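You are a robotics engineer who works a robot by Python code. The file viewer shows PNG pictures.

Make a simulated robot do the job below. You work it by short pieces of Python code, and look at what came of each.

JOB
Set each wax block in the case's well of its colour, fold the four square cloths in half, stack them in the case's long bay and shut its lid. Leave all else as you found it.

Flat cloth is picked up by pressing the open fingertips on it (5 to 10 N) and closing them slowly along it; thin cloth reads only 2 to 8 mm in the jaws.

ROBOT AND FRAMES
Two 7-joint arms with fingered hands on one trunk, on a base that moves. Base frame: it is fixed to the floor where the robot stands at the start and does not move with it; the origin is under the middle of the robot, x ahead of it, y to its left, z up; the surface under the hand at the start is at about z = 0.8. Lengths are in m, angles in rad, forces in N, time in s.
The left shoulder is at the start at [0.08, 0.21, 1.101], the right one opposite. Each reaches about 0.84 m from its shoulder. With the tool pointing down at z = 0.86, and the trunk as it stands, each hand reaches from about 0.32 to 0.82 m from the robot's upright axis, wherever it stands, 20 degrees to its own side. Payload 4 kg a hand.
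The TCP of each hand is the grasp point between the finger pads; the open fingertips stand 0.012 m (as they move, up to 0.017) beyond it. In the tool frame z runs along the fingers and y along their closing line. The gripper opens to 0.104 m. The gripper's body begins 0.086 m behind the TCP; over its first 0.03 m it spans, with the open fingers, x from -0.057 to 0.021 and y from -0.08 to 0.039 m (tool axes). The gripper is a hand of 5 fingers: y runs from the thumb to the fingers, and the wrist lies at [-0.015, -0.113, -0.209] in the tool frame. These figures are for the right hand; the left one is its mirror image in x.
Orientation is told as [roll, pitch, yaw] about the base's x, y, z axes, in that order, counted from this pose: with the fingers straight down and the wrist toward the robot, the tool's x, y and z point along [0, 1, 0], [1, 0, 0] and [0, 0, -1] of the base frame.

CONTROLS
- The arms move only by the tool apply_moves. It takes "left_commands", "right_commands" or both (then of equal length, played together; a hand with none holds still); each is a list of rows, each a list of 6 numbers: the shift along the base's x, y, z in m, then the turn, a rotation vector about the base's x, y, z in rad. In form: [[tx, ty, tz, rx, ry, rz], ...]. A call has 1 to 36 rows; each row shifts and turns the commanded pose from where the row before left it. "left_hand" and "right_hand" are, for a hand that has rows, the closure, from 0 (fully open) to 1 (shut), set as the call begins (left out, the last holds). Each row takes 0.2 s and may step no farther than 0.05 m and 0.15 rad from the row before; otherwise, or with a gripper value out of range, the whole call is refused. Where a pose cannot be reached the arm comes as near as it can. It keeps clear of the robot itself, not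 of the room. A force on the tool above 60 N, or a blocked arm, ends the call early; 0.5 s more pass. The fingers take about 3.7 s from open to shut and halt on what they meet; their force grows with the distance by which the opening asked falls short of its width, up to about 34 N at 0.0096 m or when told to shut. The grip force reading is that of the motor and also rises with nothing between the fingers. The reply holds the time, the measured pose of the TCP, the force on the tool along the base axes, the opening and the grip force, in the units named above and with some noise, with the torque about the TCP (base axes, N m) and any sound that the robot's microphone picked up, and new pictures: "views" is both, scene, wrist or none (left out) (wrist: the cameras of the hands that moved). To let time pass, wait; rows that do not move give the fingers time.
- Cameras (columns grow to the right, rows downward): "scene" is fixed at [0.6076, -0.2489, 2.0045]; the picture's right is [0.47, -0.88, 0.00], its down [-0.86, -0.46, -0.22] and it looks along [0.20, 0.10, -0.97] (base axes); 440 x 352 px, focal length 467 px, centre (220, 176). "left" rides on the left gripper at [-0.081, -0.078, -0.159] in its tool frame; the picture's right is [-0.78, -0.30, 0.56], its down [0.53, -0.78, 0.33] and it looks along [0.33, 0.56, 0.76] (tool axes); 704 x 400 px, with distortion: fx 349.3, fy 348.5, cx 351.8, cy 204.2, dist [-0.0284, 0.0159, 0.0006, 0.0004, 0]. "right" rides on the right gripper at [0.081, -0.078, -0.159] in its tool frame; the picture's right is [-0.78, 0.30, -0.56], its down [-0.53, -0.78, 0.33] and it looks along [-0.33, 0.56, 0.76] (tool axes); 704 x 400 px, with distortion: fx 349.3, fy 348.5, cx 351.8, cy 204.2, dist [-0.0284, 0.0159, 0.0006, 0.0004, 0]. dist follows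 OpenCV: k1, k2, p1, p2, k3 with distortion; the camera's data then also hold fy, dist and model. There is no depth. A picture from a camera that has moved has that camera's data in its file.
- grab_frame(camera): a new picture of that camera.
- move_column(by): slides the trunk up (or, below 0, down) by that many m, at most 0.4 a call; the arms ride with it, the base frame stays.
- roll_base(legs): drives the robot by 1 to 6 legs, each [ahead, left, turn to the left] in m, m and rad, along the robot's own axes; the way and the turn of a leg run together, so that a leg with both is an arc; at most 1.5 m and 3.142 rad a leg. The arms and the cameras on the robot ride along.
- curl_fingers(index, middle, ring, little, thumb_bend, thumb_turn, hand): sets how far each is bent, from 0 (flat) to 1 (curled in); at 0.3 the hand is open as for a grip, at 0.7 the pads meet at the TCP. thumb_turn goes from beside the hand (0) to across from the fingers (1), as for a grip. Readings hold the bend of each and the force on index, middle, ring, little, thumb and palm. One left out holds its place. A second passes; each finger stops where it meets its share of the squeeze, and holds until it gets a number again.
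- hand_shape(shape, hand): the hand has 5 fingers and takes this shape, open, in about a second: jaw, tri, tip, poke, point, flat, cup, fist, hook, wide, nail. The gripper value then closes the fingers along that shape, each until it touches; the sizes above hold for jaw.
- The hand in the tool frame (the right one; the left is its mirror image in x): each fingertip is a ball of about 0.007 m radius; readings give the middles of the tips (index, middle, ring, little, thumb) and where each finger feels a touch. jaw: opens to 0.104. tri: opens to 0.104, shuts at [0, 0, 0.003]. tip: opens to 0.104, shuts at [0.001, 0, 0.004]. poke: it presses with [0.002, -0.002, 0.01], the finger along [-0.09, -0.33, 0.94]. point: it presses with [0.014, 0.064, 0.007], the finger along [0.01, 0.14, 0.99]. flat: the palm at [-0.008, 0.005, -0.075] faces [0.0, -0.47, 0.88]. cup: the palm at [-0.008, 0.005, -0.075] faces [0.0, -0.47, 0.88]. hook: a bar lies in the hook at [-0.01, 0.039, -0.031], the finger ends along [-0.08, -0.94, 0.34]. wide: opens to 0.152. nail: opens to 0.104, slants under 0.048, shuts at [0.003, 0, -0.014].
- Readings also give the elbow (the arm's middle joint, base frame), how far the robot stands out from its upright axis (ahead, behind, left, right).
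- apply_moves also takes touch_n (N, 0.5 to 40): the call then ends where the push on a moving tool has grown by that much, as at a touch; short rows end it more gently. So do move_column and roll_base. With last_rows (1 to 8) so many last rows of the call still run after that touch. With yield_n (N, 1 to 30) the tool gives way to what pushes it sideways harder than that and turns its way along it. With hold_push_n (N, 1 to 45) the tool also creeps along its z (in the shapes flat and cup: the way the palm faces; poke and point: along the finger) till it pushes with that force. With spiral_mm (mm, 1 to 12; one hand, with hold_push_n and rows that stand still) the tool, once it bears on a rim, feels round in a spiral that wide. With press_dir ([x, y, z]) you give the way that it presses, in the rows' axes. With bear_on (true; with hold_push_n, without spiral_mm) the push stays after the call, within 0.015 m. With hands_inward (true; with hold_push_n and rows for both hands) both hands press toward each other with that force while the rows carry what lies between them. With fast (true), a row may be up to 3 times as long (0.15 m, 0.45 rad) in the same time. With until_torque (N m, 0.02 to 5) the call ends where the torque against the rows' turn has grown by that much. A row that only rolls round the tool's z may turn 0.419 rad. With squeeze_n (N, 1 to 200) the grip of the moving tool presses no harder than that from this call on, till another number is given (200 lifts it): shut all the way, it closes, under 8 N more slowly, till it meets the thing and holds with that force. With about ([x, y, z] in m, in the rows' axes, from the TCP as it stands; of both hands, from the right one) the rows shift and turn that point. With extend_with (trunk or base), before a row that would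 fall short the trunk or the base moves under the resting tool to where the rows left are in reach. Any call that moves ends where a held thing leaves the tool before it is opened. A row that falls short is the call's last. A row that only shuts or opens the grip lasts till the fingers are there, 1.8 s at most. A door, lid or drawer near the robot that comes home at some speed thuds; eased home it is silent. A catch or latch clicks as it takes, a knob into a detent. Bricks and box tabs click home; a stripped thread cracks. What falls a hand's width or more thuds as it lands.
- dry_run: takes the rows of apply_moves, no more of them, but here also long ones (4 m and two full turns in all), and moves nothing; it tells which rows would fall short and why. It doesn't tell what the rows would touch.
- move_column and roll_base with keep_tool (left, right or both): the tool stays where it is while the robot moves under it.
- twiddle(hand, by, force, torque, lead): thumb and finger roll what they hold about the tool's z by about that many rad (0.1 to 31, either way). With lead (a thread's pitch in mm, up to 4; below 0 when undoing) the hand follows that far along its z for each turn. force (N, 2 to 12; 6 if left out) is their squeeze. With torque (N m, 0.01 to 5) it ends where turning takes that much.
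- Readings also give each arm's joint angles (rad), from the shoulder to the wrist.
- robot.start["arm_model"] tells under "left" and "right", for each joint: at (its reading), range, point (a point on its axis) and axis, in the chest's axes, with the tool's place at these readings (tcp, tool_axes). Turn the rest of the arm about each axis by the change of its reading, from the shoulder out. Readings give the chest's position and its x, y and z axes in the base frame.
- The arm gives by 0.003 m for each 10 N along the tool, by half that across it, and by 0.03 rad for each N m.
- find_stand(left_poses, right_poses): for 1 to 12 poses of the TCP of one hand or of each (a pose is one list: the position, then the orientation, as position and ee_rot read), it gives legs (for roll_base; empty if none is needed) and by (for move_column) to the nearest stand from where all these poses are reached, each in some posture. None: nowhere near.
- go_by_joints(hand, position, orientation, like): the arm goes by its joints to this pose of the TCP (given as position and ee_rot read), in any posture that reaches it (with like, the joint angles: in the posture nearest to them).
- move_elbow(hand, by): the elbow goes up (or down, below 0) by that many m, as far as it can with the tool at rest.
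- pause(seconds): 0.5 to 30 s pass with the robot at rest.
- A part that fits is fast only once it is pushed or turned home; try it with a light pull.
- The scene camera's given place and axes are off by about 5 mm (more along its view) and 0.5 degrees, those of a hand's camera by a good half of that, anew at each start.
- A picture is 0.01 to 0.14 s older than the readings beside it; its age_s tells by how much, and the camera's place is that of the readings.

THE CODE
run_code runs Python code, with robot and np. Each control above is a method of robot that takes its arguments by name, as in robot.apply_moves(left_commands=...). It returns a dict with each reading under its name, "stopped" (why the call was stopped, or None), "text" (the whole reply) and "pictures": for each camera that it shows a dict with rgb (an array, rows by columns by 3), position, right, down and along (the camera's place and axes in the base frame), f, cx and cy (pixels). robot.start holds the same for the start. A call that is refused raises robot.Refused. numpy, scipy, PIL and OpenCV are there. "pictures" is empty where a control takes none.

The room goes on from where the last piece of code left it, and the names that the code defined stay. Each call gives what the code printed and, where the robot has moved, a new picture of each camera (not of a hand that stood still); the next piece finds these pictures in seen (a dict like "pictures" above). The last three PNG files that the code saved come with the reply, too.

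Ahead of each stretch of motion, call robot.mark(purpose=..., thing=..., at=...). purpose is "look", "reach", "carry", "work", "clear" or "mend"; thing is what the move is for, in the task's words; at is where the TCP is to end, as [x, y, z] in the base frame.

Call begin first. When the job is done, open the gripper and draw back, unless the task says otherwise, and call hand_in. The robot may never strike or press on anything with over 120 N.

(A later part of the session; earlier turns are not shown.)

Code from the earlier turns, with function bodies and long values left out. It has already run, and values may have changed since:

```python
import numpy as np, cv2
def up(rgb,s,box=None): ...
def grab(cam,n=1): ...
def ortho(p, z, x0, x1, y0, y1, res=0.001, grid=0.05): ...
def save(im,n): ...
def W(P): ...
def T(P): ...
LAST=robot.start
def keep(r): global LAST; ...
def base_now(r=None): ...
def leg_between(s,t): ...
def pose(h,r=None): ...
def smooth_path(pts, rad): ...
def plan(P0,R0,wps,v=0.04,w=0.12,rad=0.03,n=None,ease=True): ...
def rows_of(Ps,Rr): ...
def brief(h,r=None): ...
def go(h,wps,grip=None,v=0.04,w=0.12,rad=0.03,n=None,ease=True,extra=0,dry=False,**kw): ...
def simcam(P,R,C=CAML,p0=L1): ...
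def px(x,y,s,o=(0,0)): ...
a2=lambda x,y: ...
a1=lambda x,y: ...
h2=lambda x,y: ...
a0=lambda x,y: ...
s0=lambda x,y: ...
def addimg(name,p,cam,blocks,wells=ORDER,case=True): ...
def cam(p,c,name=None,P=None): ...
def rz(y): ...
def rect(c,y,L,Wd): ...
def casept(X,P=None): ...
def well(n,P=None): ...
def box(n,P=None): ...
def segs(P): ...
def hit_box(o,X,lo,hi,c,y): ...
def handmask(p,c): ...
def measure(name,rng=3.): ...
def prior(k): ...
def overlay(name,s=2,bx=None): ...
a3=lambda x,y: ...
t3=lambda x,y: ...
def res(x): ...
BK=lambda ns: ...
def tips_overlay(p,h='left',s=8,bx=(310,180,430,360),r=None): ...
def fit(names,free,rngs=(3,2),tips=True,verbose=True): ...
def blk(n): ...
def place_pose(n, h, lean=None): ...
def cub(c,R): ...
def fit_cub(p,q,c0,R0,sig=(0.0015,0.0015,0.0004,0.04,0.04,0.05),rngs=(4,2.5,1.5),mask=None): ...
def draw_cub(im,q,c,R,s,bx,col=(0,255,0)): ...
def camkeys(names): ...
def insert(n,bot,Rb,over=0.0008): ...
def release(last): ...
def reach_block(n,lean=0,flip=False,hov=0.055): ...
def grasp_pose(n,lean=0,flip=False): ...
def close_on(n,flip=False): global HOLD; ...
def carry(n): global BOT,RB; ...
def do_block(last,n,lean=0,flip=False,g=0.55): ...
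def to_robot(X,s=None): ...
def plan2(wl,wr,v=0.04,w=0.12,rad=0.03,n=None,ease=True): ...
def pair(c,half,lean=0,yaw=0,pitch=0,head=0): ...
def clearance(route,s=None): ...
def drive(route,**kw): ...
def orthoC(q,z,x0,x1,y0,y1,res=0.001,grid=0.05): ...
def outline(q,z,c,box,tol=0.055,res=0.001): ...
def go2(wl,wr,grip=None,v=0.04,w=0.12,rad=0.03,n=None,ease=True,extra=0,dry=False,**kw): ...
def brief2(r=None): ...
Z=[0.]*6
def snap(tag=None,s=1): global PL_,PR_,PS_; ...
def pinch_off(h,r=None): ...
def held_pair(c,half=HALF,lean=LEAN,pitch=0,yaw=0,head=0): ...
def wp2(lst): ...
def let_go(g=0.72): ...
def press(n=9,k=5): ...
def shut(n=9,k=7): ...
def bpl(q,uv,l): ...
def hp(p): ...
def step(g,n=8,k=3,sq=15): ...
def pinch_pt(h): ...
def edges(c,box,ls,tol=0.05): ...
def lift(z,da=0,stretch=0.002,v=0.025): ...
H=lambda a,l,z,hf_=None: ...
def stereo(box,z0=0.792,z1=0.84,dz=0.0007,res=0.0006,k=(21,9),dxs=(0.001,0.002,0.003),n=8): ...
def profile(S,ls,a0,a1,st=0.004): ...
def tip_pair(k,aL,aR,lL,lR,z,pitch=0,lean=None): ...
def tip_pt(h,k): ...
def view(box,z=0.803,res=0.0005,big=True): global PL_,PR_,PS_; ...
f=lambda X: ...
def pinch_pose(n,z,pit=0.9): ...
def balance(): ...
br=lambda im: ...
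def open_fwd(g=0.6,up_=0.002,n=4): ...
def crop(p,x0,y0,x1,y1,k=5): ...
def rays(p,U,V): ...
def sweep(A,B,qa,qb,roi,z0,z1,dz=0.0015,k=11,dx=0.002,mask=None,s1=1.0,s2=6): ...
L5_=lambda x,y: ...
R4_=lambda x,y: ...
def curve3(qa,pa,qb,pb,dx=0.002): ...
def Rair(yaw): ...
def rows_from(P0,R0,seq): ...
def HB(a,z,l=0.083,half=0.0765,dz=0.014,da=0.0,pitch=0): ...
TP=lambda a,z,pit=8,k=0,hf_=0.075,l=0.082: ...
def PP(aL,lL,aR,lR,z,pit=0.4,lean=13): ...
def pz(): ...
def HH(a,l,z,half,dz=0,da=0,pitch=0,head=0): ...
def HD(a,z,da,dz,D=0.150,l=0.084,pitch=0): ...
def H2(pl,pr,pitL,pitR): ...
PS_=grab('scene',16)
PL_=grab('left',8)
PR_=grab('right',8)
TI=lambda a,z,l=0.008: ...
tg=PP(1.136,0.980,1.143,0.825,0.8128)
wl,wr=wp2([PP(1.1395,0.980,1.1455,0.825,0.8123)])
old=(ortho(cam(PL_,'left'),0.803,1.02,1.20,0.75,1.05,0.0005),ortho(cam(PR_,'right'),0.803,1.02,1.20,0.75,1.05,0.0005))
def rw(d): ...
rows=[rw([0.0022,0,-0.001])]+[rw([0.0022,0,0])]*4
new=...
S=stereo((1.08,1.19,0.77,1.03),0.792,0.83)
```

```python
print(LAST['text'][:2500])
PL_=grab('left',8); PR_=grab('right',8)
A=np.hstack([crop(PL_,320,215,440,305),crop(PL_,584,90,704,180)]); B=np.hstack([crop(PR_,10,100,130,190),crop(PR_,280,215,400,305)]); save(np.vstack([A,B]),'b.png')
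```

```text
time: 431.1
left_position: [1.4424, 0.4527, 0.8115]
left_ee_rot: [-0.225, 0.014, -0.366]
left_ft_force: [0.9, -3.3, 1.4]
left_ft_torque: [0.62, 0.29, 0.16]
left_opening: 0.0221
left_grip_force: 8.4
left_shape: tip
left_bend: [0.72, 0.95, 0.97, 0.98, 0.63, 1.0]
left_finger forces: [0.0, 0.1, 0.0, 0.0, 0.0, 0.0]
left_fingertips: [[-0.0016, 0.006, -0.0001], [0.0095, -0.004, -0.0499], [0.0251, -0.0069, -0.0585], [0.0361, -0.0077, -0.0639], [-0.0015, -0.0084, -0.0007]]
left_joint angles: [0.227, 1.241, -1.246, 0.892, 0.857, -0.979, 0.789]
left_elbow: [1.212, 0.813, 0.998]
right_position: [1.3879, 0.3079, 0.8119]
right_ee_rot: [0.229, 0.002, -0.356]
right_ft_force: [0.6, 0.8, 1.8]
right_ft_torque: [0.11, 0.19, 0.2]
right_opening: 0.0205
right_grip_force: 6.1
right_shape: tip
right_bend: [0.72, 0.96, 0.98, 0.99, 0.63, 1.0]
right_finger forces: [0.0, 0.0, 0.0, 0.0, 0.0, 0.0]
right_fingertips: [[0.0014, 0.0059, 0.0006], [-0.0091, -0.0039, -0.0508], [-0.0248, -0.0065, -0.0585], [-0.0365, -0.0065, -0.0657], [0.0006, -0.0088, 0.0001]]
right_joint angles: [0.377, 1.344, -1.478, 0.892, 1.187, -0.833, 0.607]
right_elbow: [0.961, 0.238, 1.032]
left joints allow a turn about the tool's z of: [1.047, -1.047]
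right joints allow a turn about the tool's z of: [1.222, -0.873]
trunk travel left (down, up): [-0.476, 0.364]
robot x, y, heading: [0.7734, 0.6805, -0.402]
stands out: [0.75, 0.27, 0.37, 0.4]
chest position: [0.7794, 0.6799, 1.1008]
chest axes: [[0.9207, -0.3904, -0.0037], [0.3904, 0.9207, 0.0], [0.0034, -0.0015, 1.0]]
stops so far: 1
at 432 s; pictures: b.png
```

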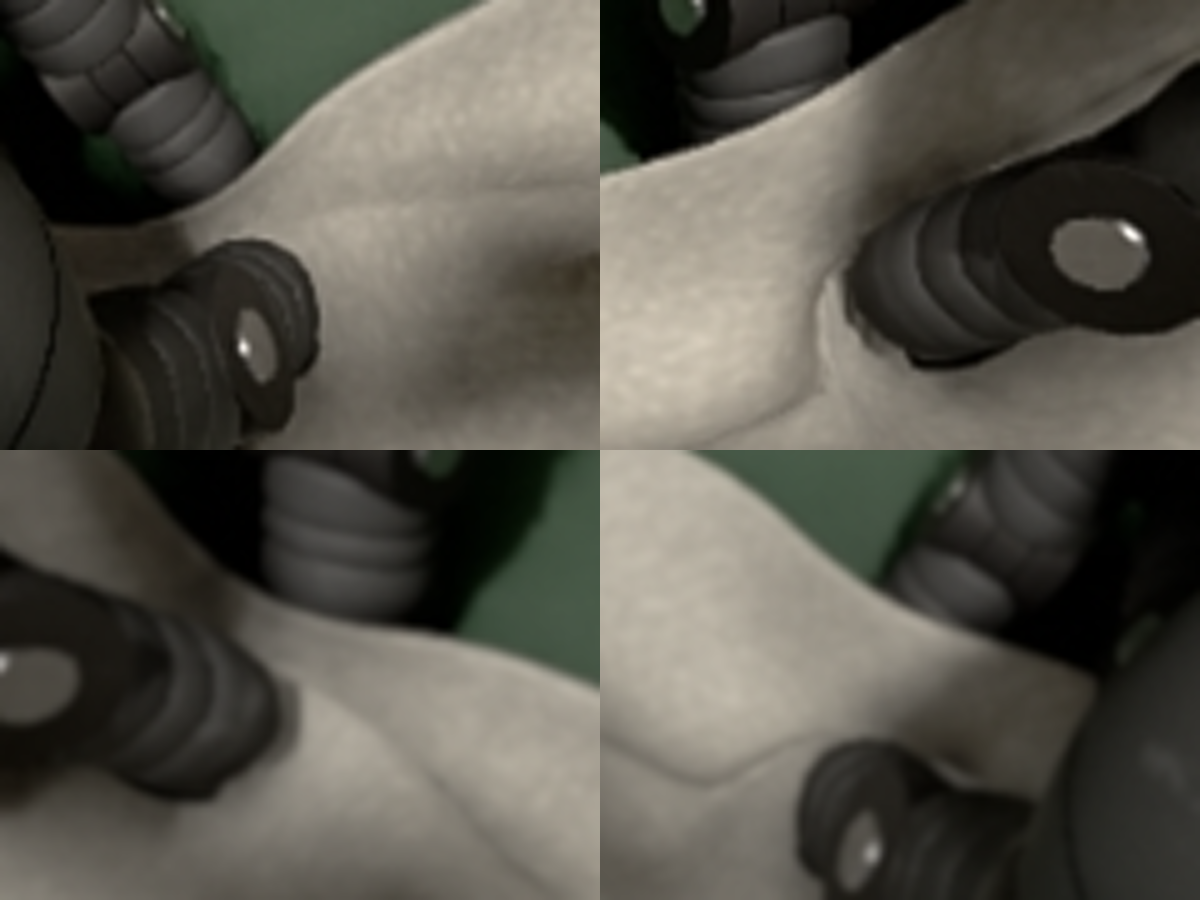

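```python
r=keep(robot.apply_moves(left_commands=[Z]*5,right_commands=[Z]*5,left_hand=1.0,right_hand=1.0,squeeze_n=15)); brief2()
for h in ['left','right']: print(h, tip_pt(h,0).round(4), tip_pt(h,4).round(4), pinch_off(h))
view((1.02,1.20,0.75,1.05),0.803)
A=np.hstack([crop(PL_,320,215,440,305),crop(PL_,584,90,704,180)]); B=np.hstack([crop(PR_,10,100,130,190),crop(PR_,280,215,400,305)]); save(np.vstack([A,B]),'b.png')
```

```text
left t=433.5 P [1.1506 0.9789 0.8129] rpy [-13.    0.7   2. ] F [ 3.3 -1.9  1.9] open 0.0035 grip 15.4 ff [0.0, 0.0, 0.0, 0.0, 0.0, 0.0]
right t=433.5 P [1.1568 0.8245 0.812 ] rpy [13.1  0.1  2.6] F [0.8 1.4 0.5] open 0.0058 grip 15.3 ff [0.1, 0.1, 0.0, 0.0, 0.1, 0.0]
   >> stops so far: 1
left [1.1559 0.977  0.8104] [1.1419 0.9783 0.8107] [-0.0006 -0.0017  0.0026]
right [1.1618 0.8287 0.8095] [1.1492 0.8213 0.8101] [ 0.     -0.0013  0.0022]
at 434 s; pictures: scene, right, left, a.png, c.png, b.png
```

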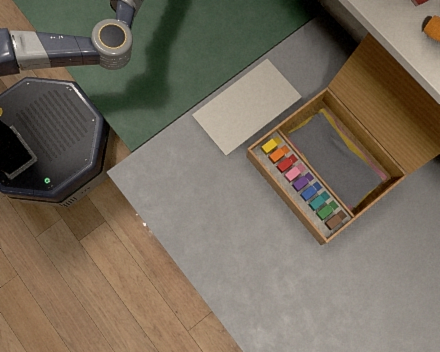

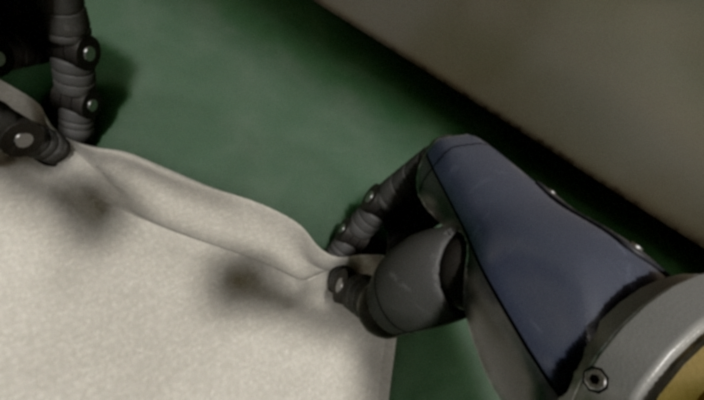

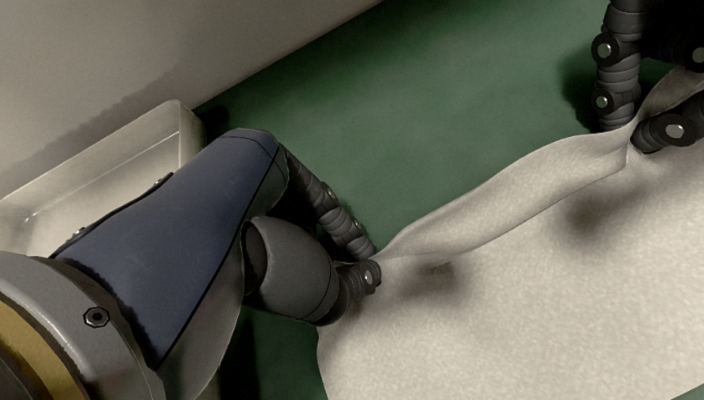

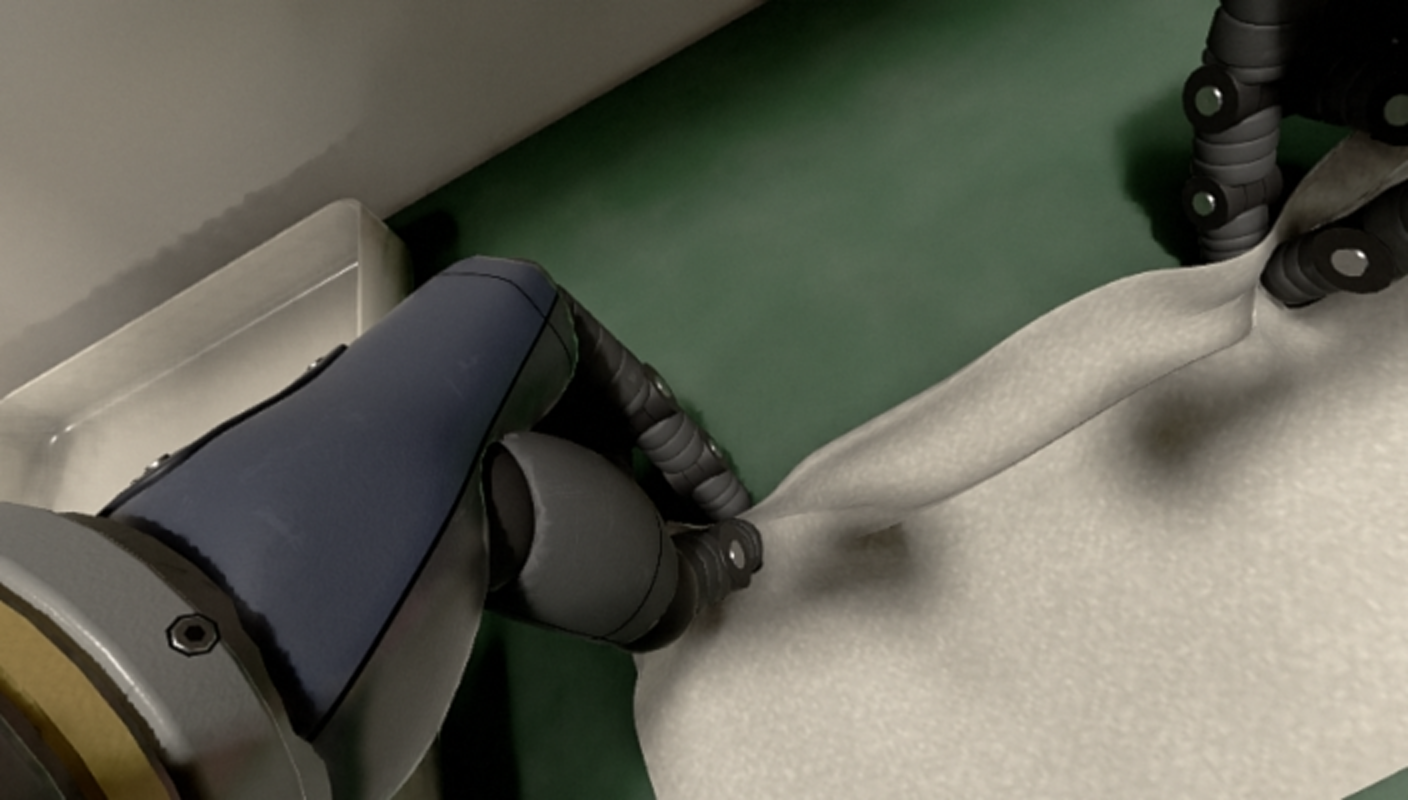

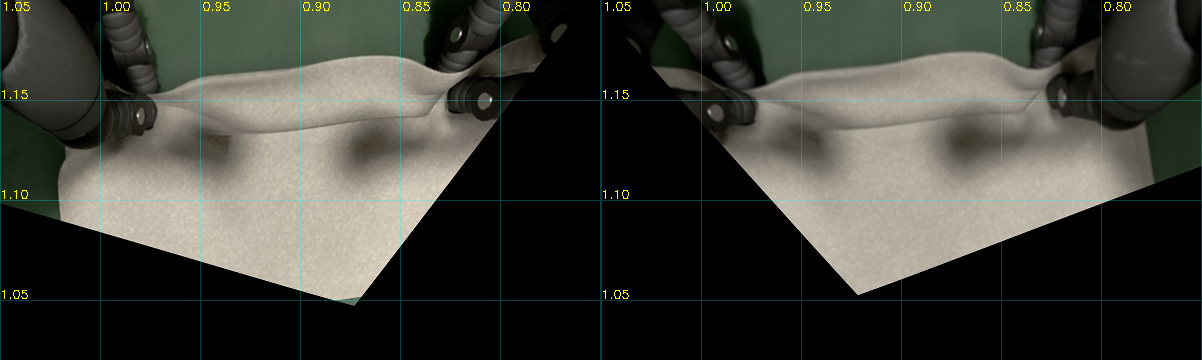

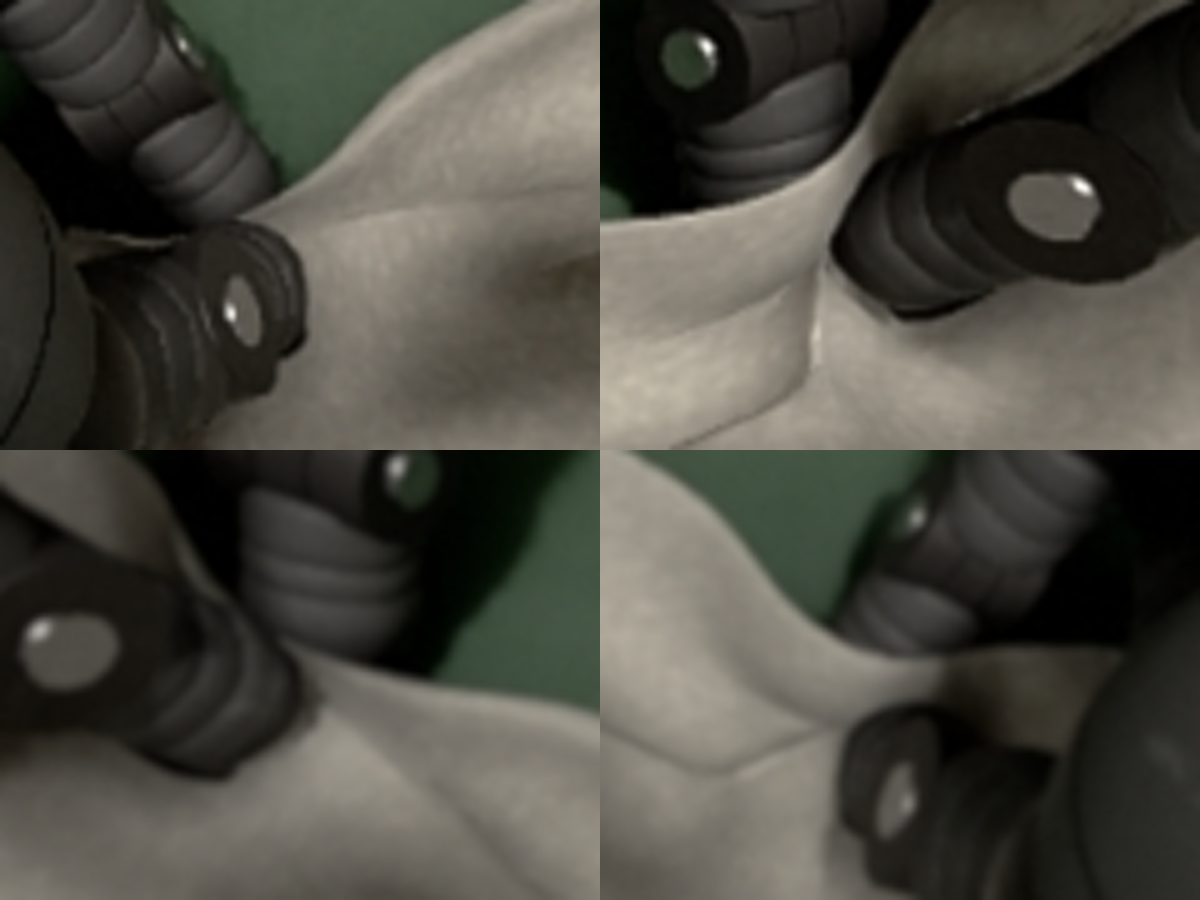

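```python
print(pinch_pt('left'),pinch_pt('right'))
robot.mark(purpose="carry",thing="white cloth",at=W([1.131,0.005,0.835]).tolist())
wl,wr=wp2([HH(1.143,0.9015,0.86,0.076,head=2),HH(1.11,0.902,0.905,0.076,head=1),HH(1.06,0.903,0.945,0.076),HH(0.97,0.904,0.965,0.076)])
go2(wl,wr,v=0.018,extra=2)
view((0.85,1.20,0.72,1.08),0.803)
```

```text
[1.1489 0.9776 0.8106] [1.1555 0.825  0.8098]
left t=437.5 P [0.9715 0.9822 0.9659] rpy [-13.   -0.3   0.3] F [ 2.1 -2.4  0.2] open 0.001 grip 15.4 ff [0.1, 0.0, 0.1, 0.0, 0.0, 0.0]
right t=437.5 P [0.9715 0.8275 0.9673] rpy [12.8  0.  -0.2] F [3.2 1.1 0.9] open 0.0026 grip 14.8 ff [0.0, 0.0, 0.0, 0.0, 0.0, 0.0]
   >> stops so far: 1
at 438 s; pictures: scene, right, left, a.png, c.png
```

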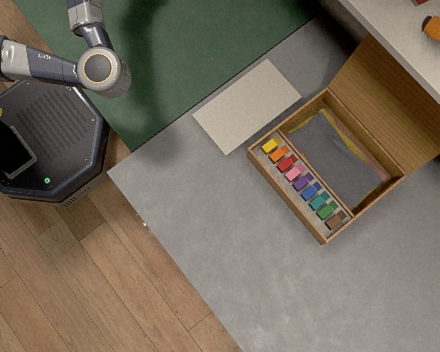

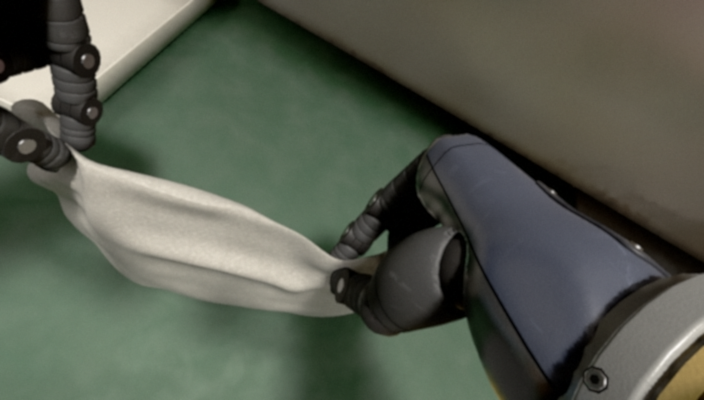

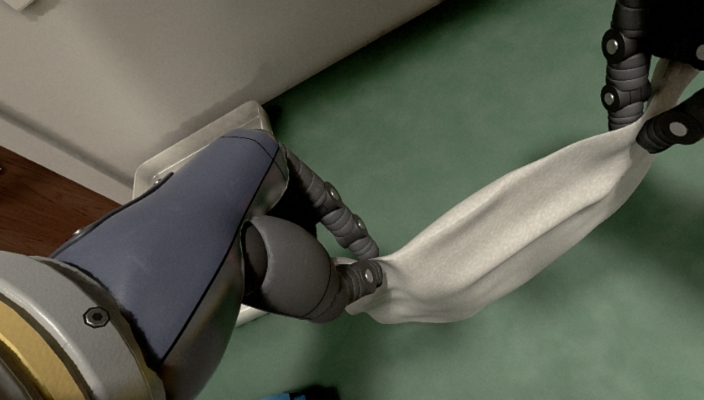

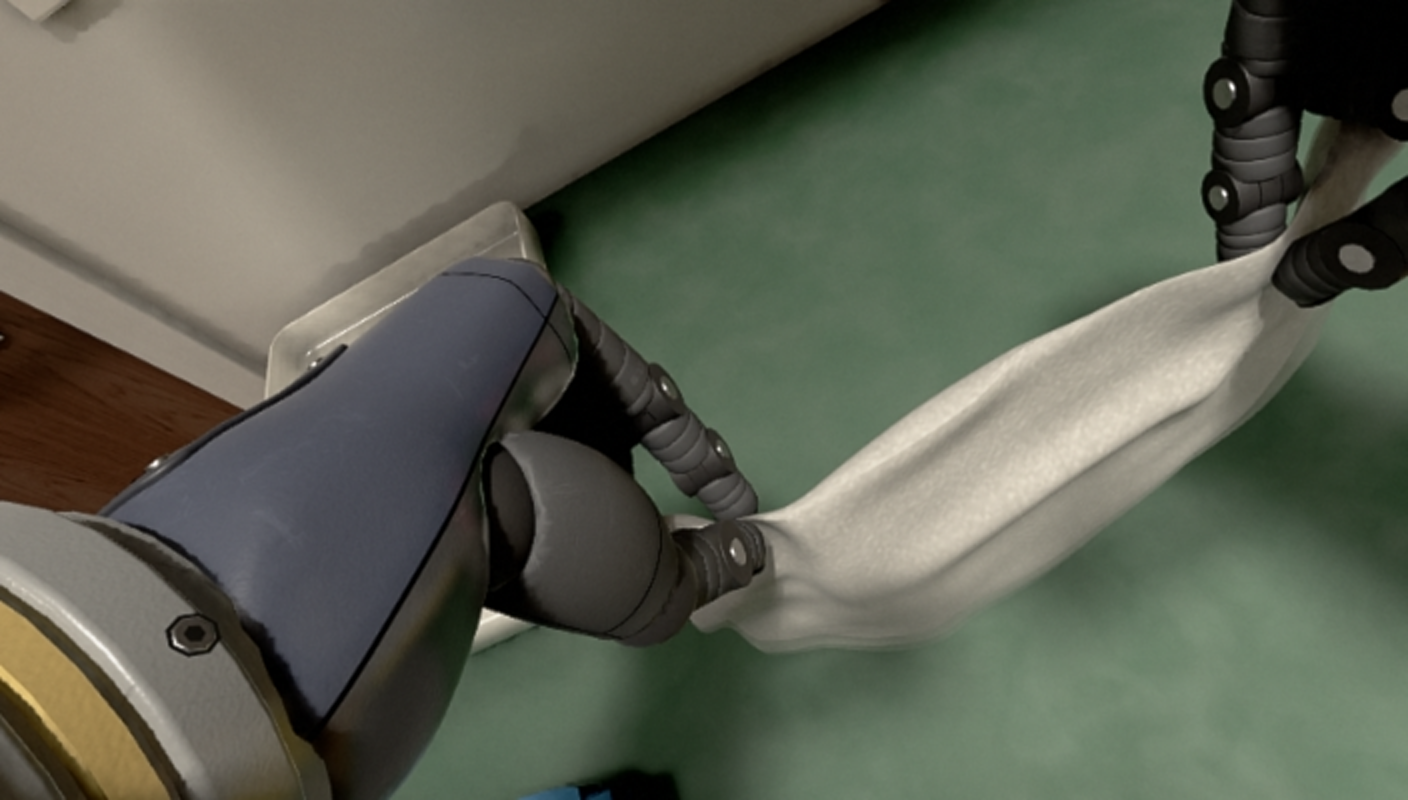

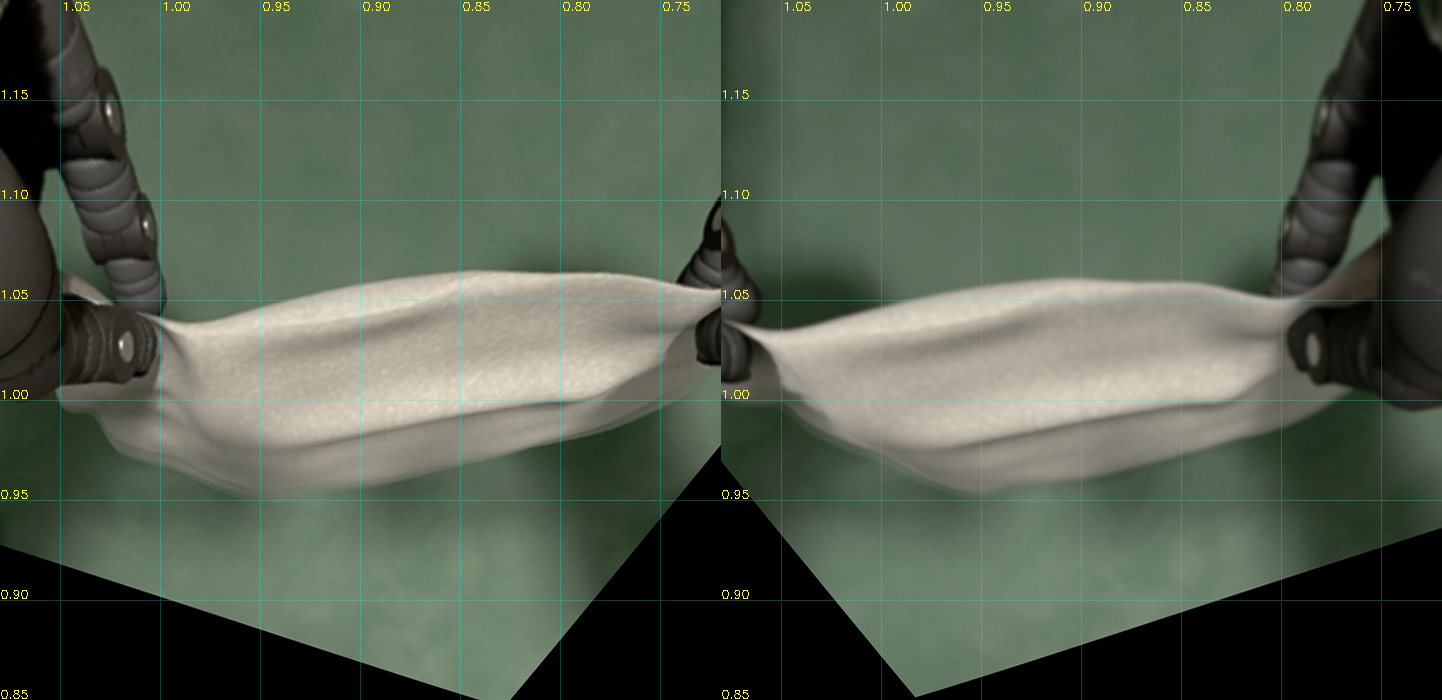

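```python
route=[(0.312,0.78,0),(0.305,0.25,0),(0.36,0.105,0)]
print(clearance(route))
drive(route); brief2(); print(pinch_pt('left'),pinch_pt('right'))
view((0.80,1.20,-0.10,0.27),0.86)
save(crop(PS_,130,100,400,330,4) if True else None,'b.png')
```

```text
0.049491140953387545
clearance 0.049
t 445.3 base [0.3706 0.1374 1.113 ] None
left t=445.3 P [0.8956 0.2014 0.9653] rpy [-12.7  -0.1   1.3] F [-0.3 -2.   0.5] open 0.001 grip 14.9 ff [0.0, 0.1, 0.1, 0.0, 0.1, 0.0]
right t=445.3 P [0.8987 0.0465 0.9667] rpy [12.9  0.1  0.9] F [1.2 2.5 0.8] open 0.0026 grip 14.7 ff [0.0, 0.1, 0.0, 0.0, 0.0, 0.0]
   >> stops so far: 1
[0.8927 0.1991 0.9627] [0.8976 0.0463 0.9635]
at 446 s; pictures: scene, right, left, a.png, c.png, b.png
```

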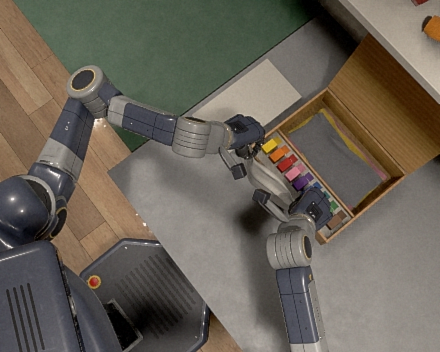

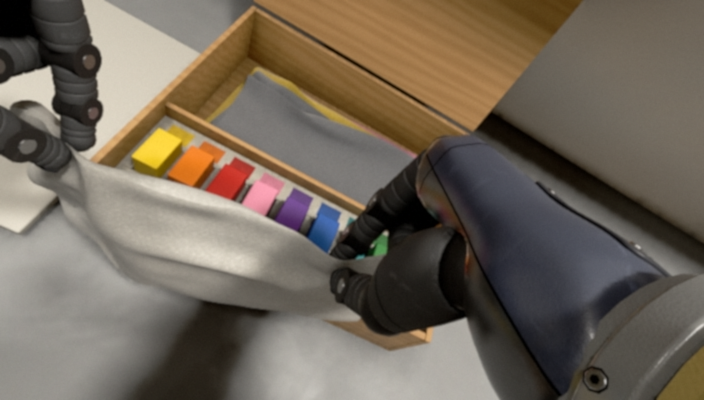

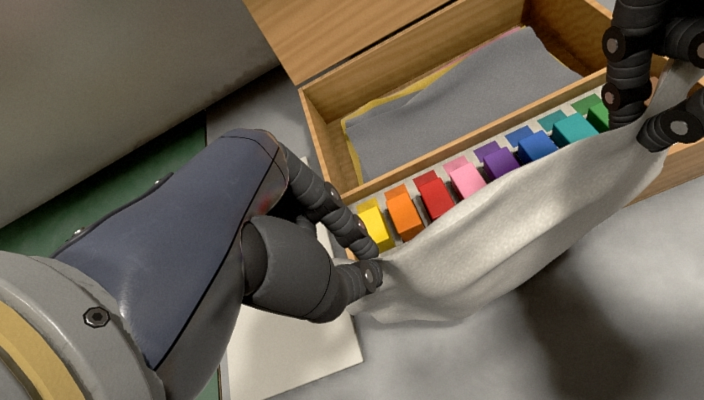

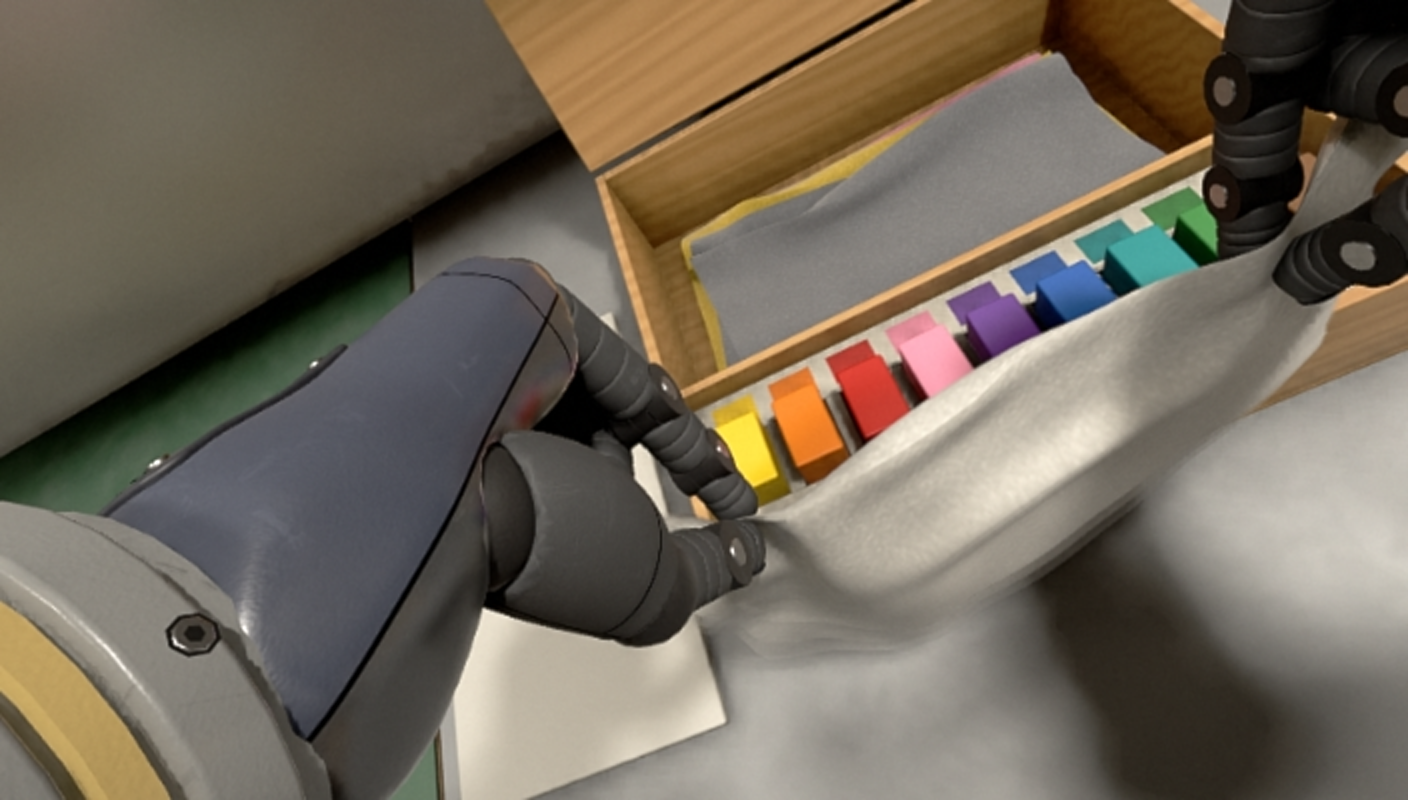

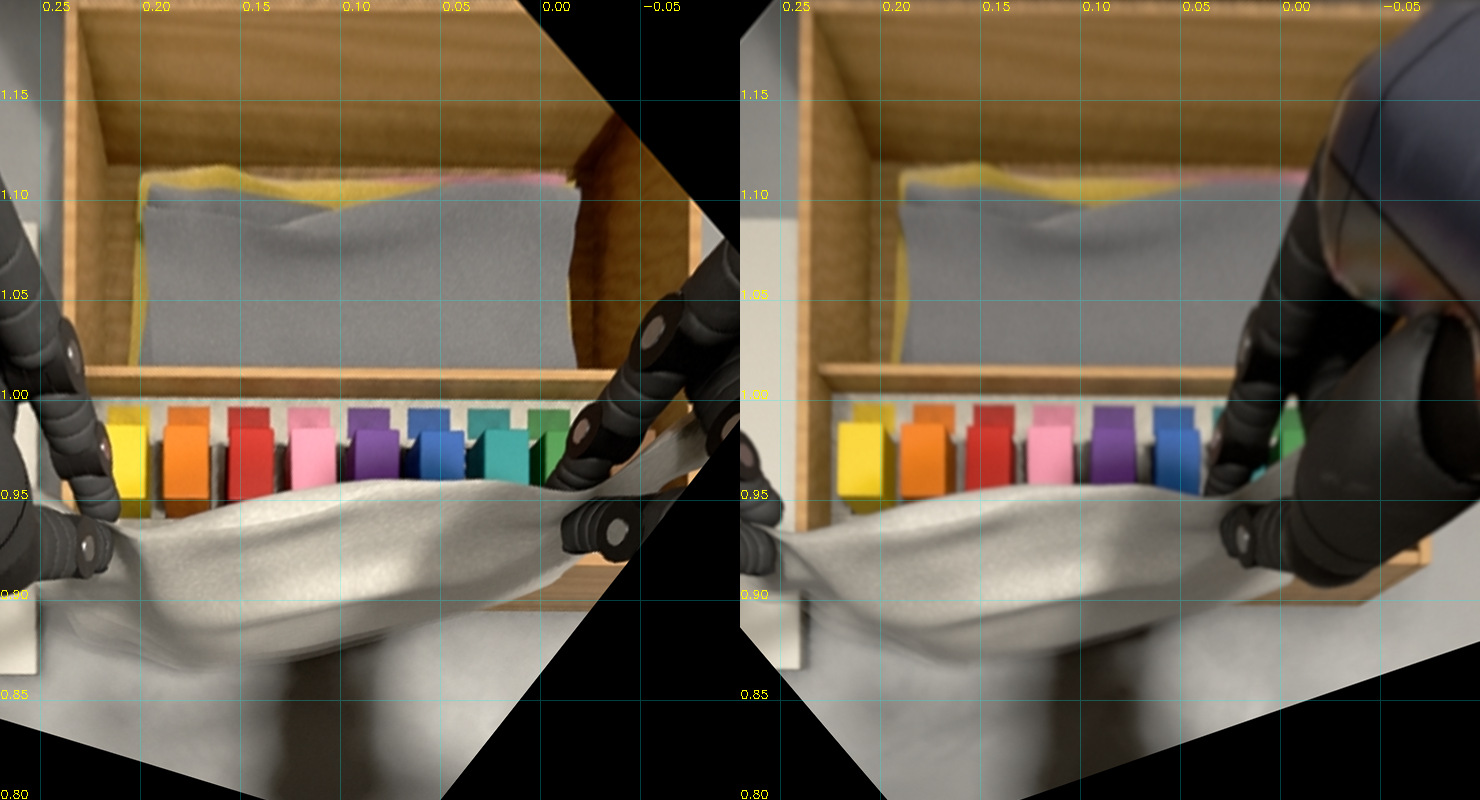

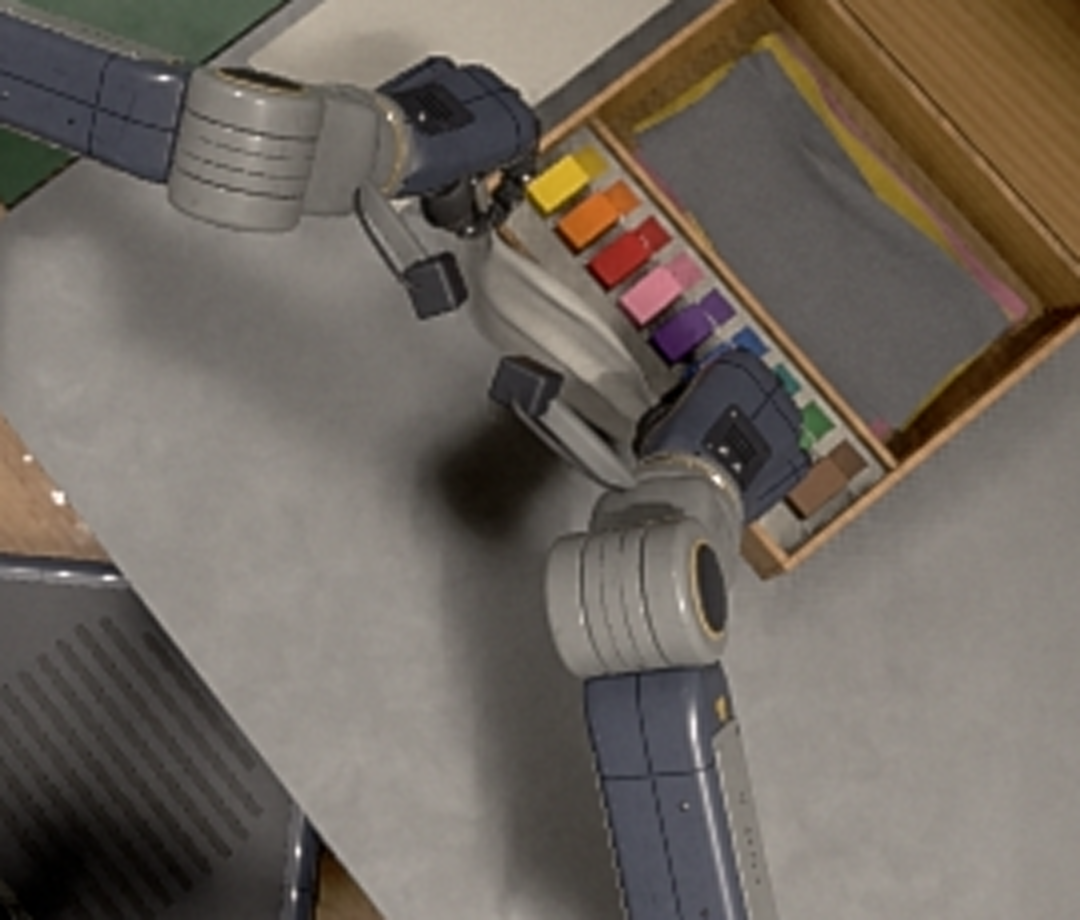

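```python
robot.mark(purpose="carry",thing="white cloth",at=W([1.131,0.004,0.835]).tolist())
wl,wr=wp2([HD(0.888,0.926,0,0,0.153,0.081),HD(0.96,0.920,0,0,0.153,0.080),HD(1.04,0.912,0,0,0.153,0.080)])
go2(wl,wr,v=0.014,extra=1); print(pinch_pt('left'),pinch_pt('right'))
view((0.90,1.20,-0.09,0.25),0.875)
save(crop(PS_,220,90,420,290,5),'b.png')
```

```text
left t=450.0 P [1.043  0.1593 0.9143] rpy [-12.9  -0.1  -0.2] F [-0.8 -2.2 -0.1] open 0.001 grip 15.5 ff [0.0, 0.0, 0.1, 0.0, 0.0, 0.0]
right t=450.0 P [1.0403 0.0045 0.9156] rpy [12.9 -0.3  0. ] F [0.3 2.1 1. ] open 0.0026 grip 14.4 ff [0.0, 0.1, 0.0, 0.0, 0.0, 0.0]
   >> stops so far: 1
[1.04   0.1571 0.9117] [1.0392 0.0043 0.9124]
at 450 s; pictures: scene, right, left, a.png, c.png, b.png
```

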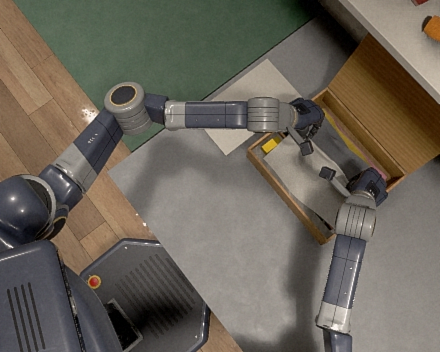

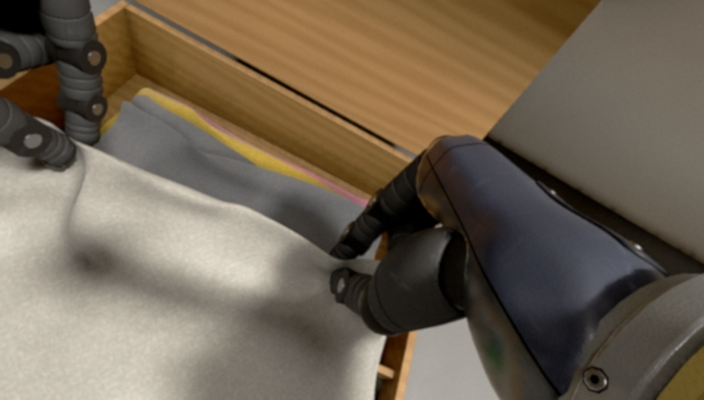

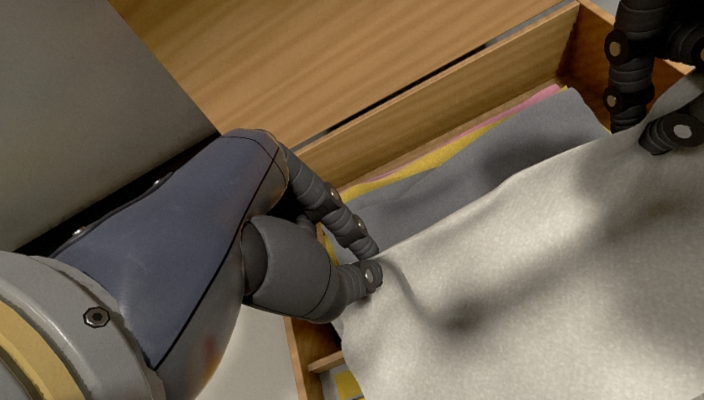

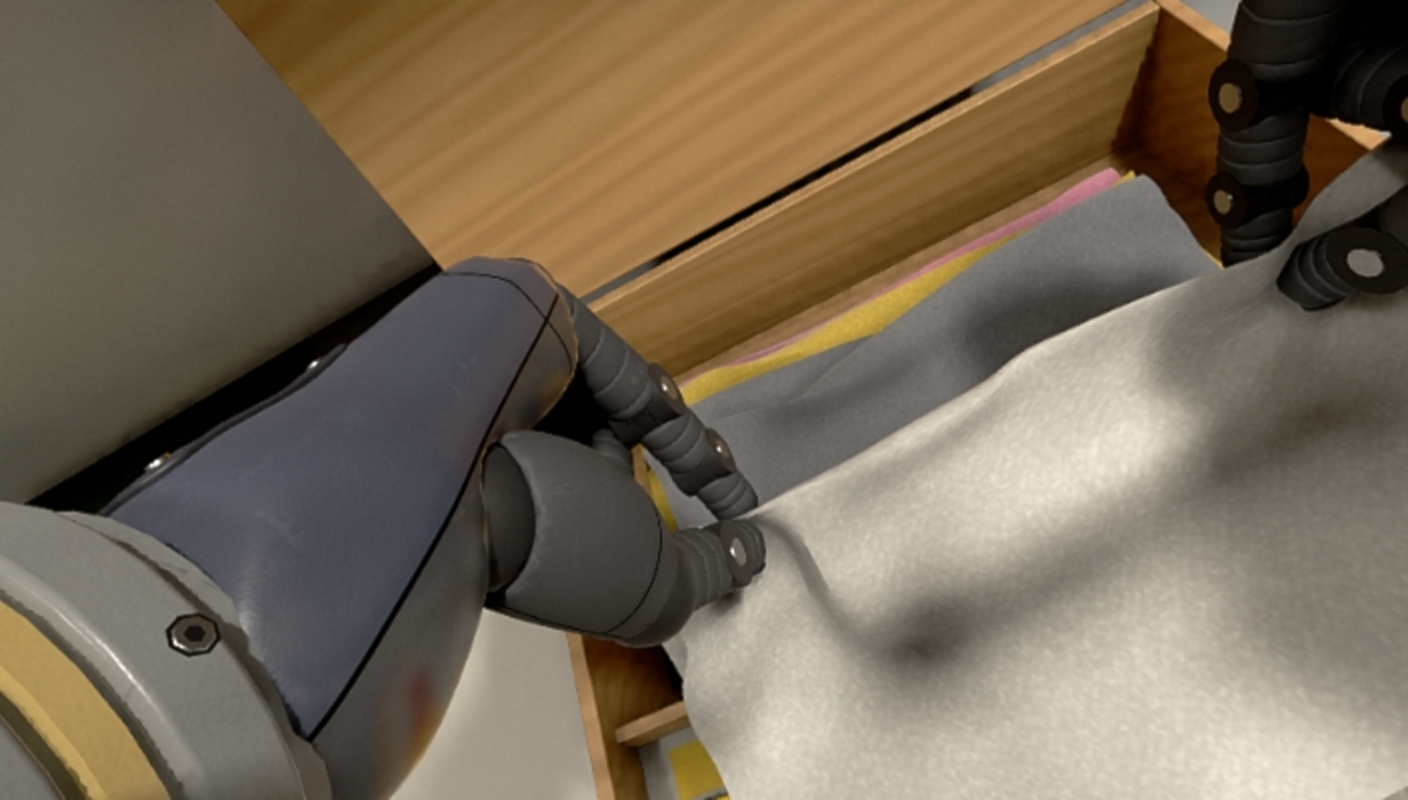

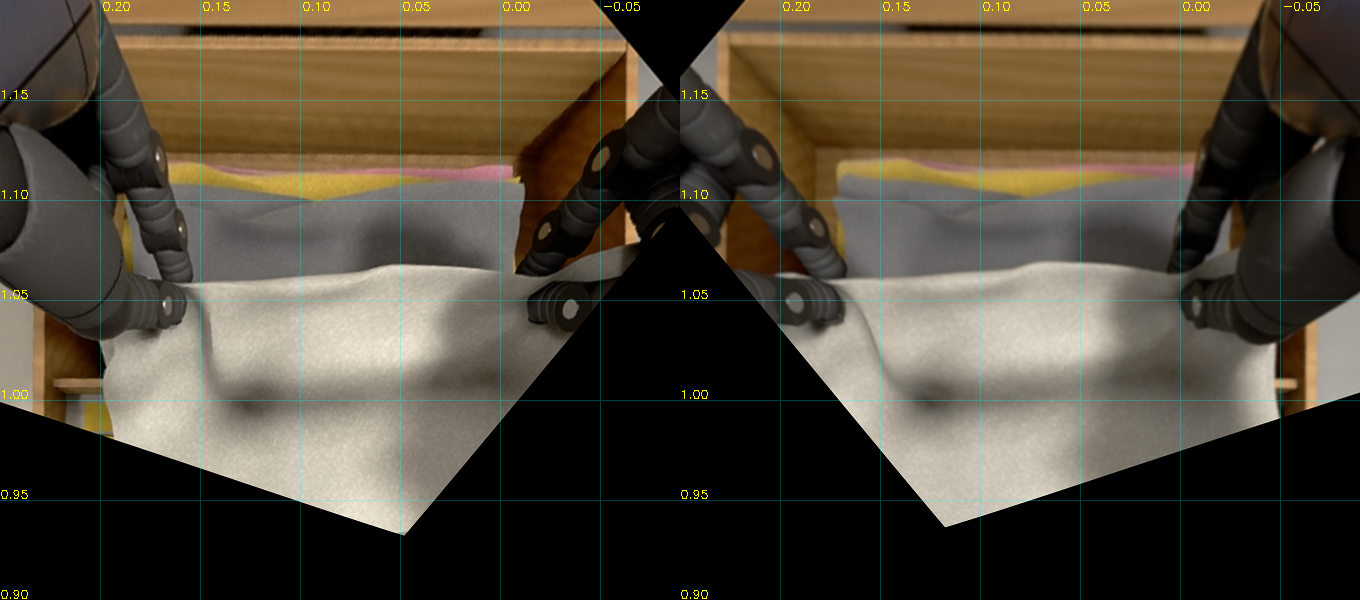

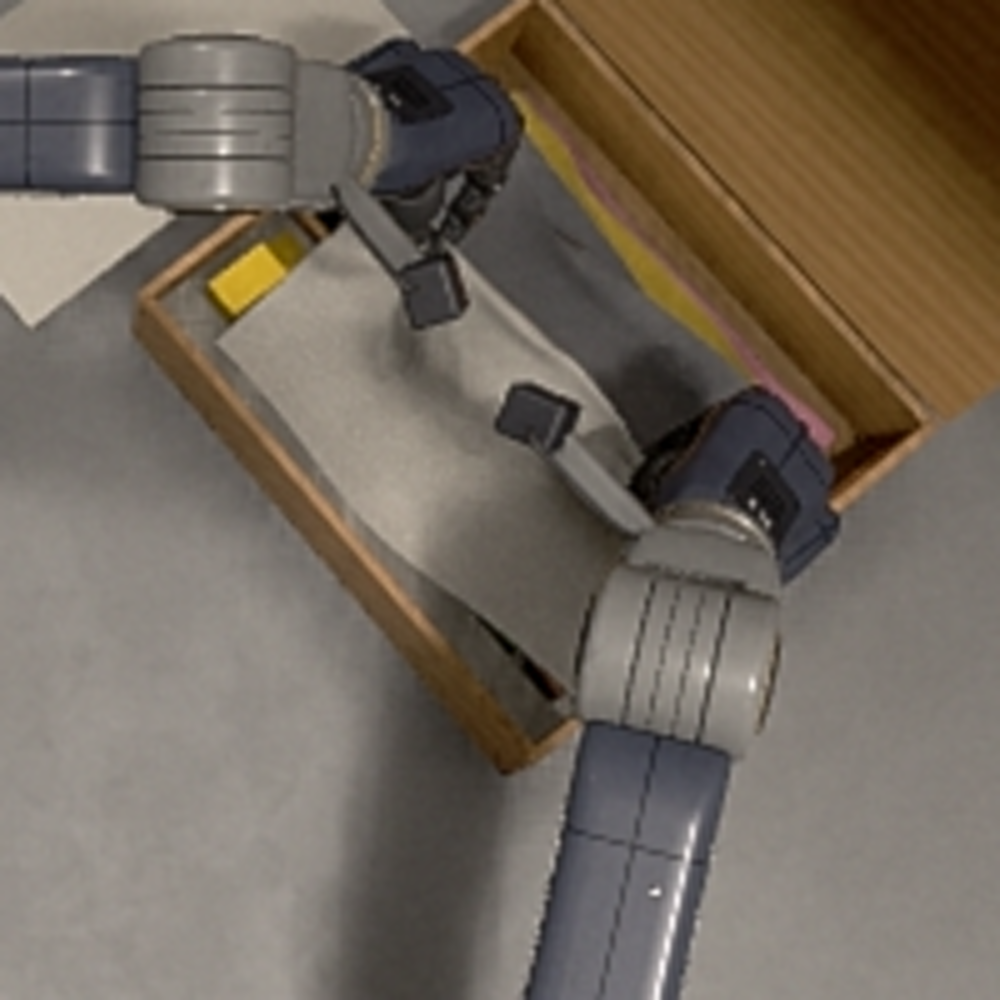

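```python
PS_=grab('scene',8); PL_=grab('left',6); PR_=grab('right',6)
save(br(ortho(cam(PS_,'scene'),0.871,0.89,1.12,-0.10,0.26,0.0004)),'c.png')
save(br(np.hstack([crop(PL_,280,280,420,400),crop(PR_,300,280,440,400)])),'b.png')
S=stereo((0.94,1.07,0.0,0.16),0.85,0.935,dz=0.001,k=(15,11))
profile(S,[0.14,0.12,0.10,0.08,0.06,0.04,0.02],0.95,1.066,0.005)
save(up(S[4],2),'a.png')
```

```text
stereo (np.float32(0.7710773), 0.002)
a     950  955  960  965  970  975  980  985  990  995 1000 1005 1010 1015 1020 1025 1030 1035 1040 1045 1050 1055 1060 1065
0.14    .    .    .   75   74   75   75   75   74   73   74   78   85   91   98  125  107  121  116  110  100   96   85   74
0.12    .    .   75   75   76   75   74   75   74   77   79   88   89   89   91   94  133  138  121  112  109   99   90   79
0.10    .   75   75   75   75   75    .    .   73   74   77   83   85   85   86   88  136  125  114  114  112  102   93   82
0.08   74   74   74   75   74   74   74    .   72   73   73   77   82   83   84   85   88  114  115  112  112  107   97   87
0.06    .   74   74   74   74   74   73   73    .   73   72   74   77   82   84   84   86  134  125  114  116  110  102   91
0.04    .    .   74   74   74   74   74   73   73   72   72   73   76   84   85   87   88  131  123  119  120  110  101   91
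0.02    .    .    .    .   74   73   74   73   73   73   73   73   75   53   89   91   92  127  108   97   62  107   99   89
at 450 s; pictures: c.png, b.png, a.png
```

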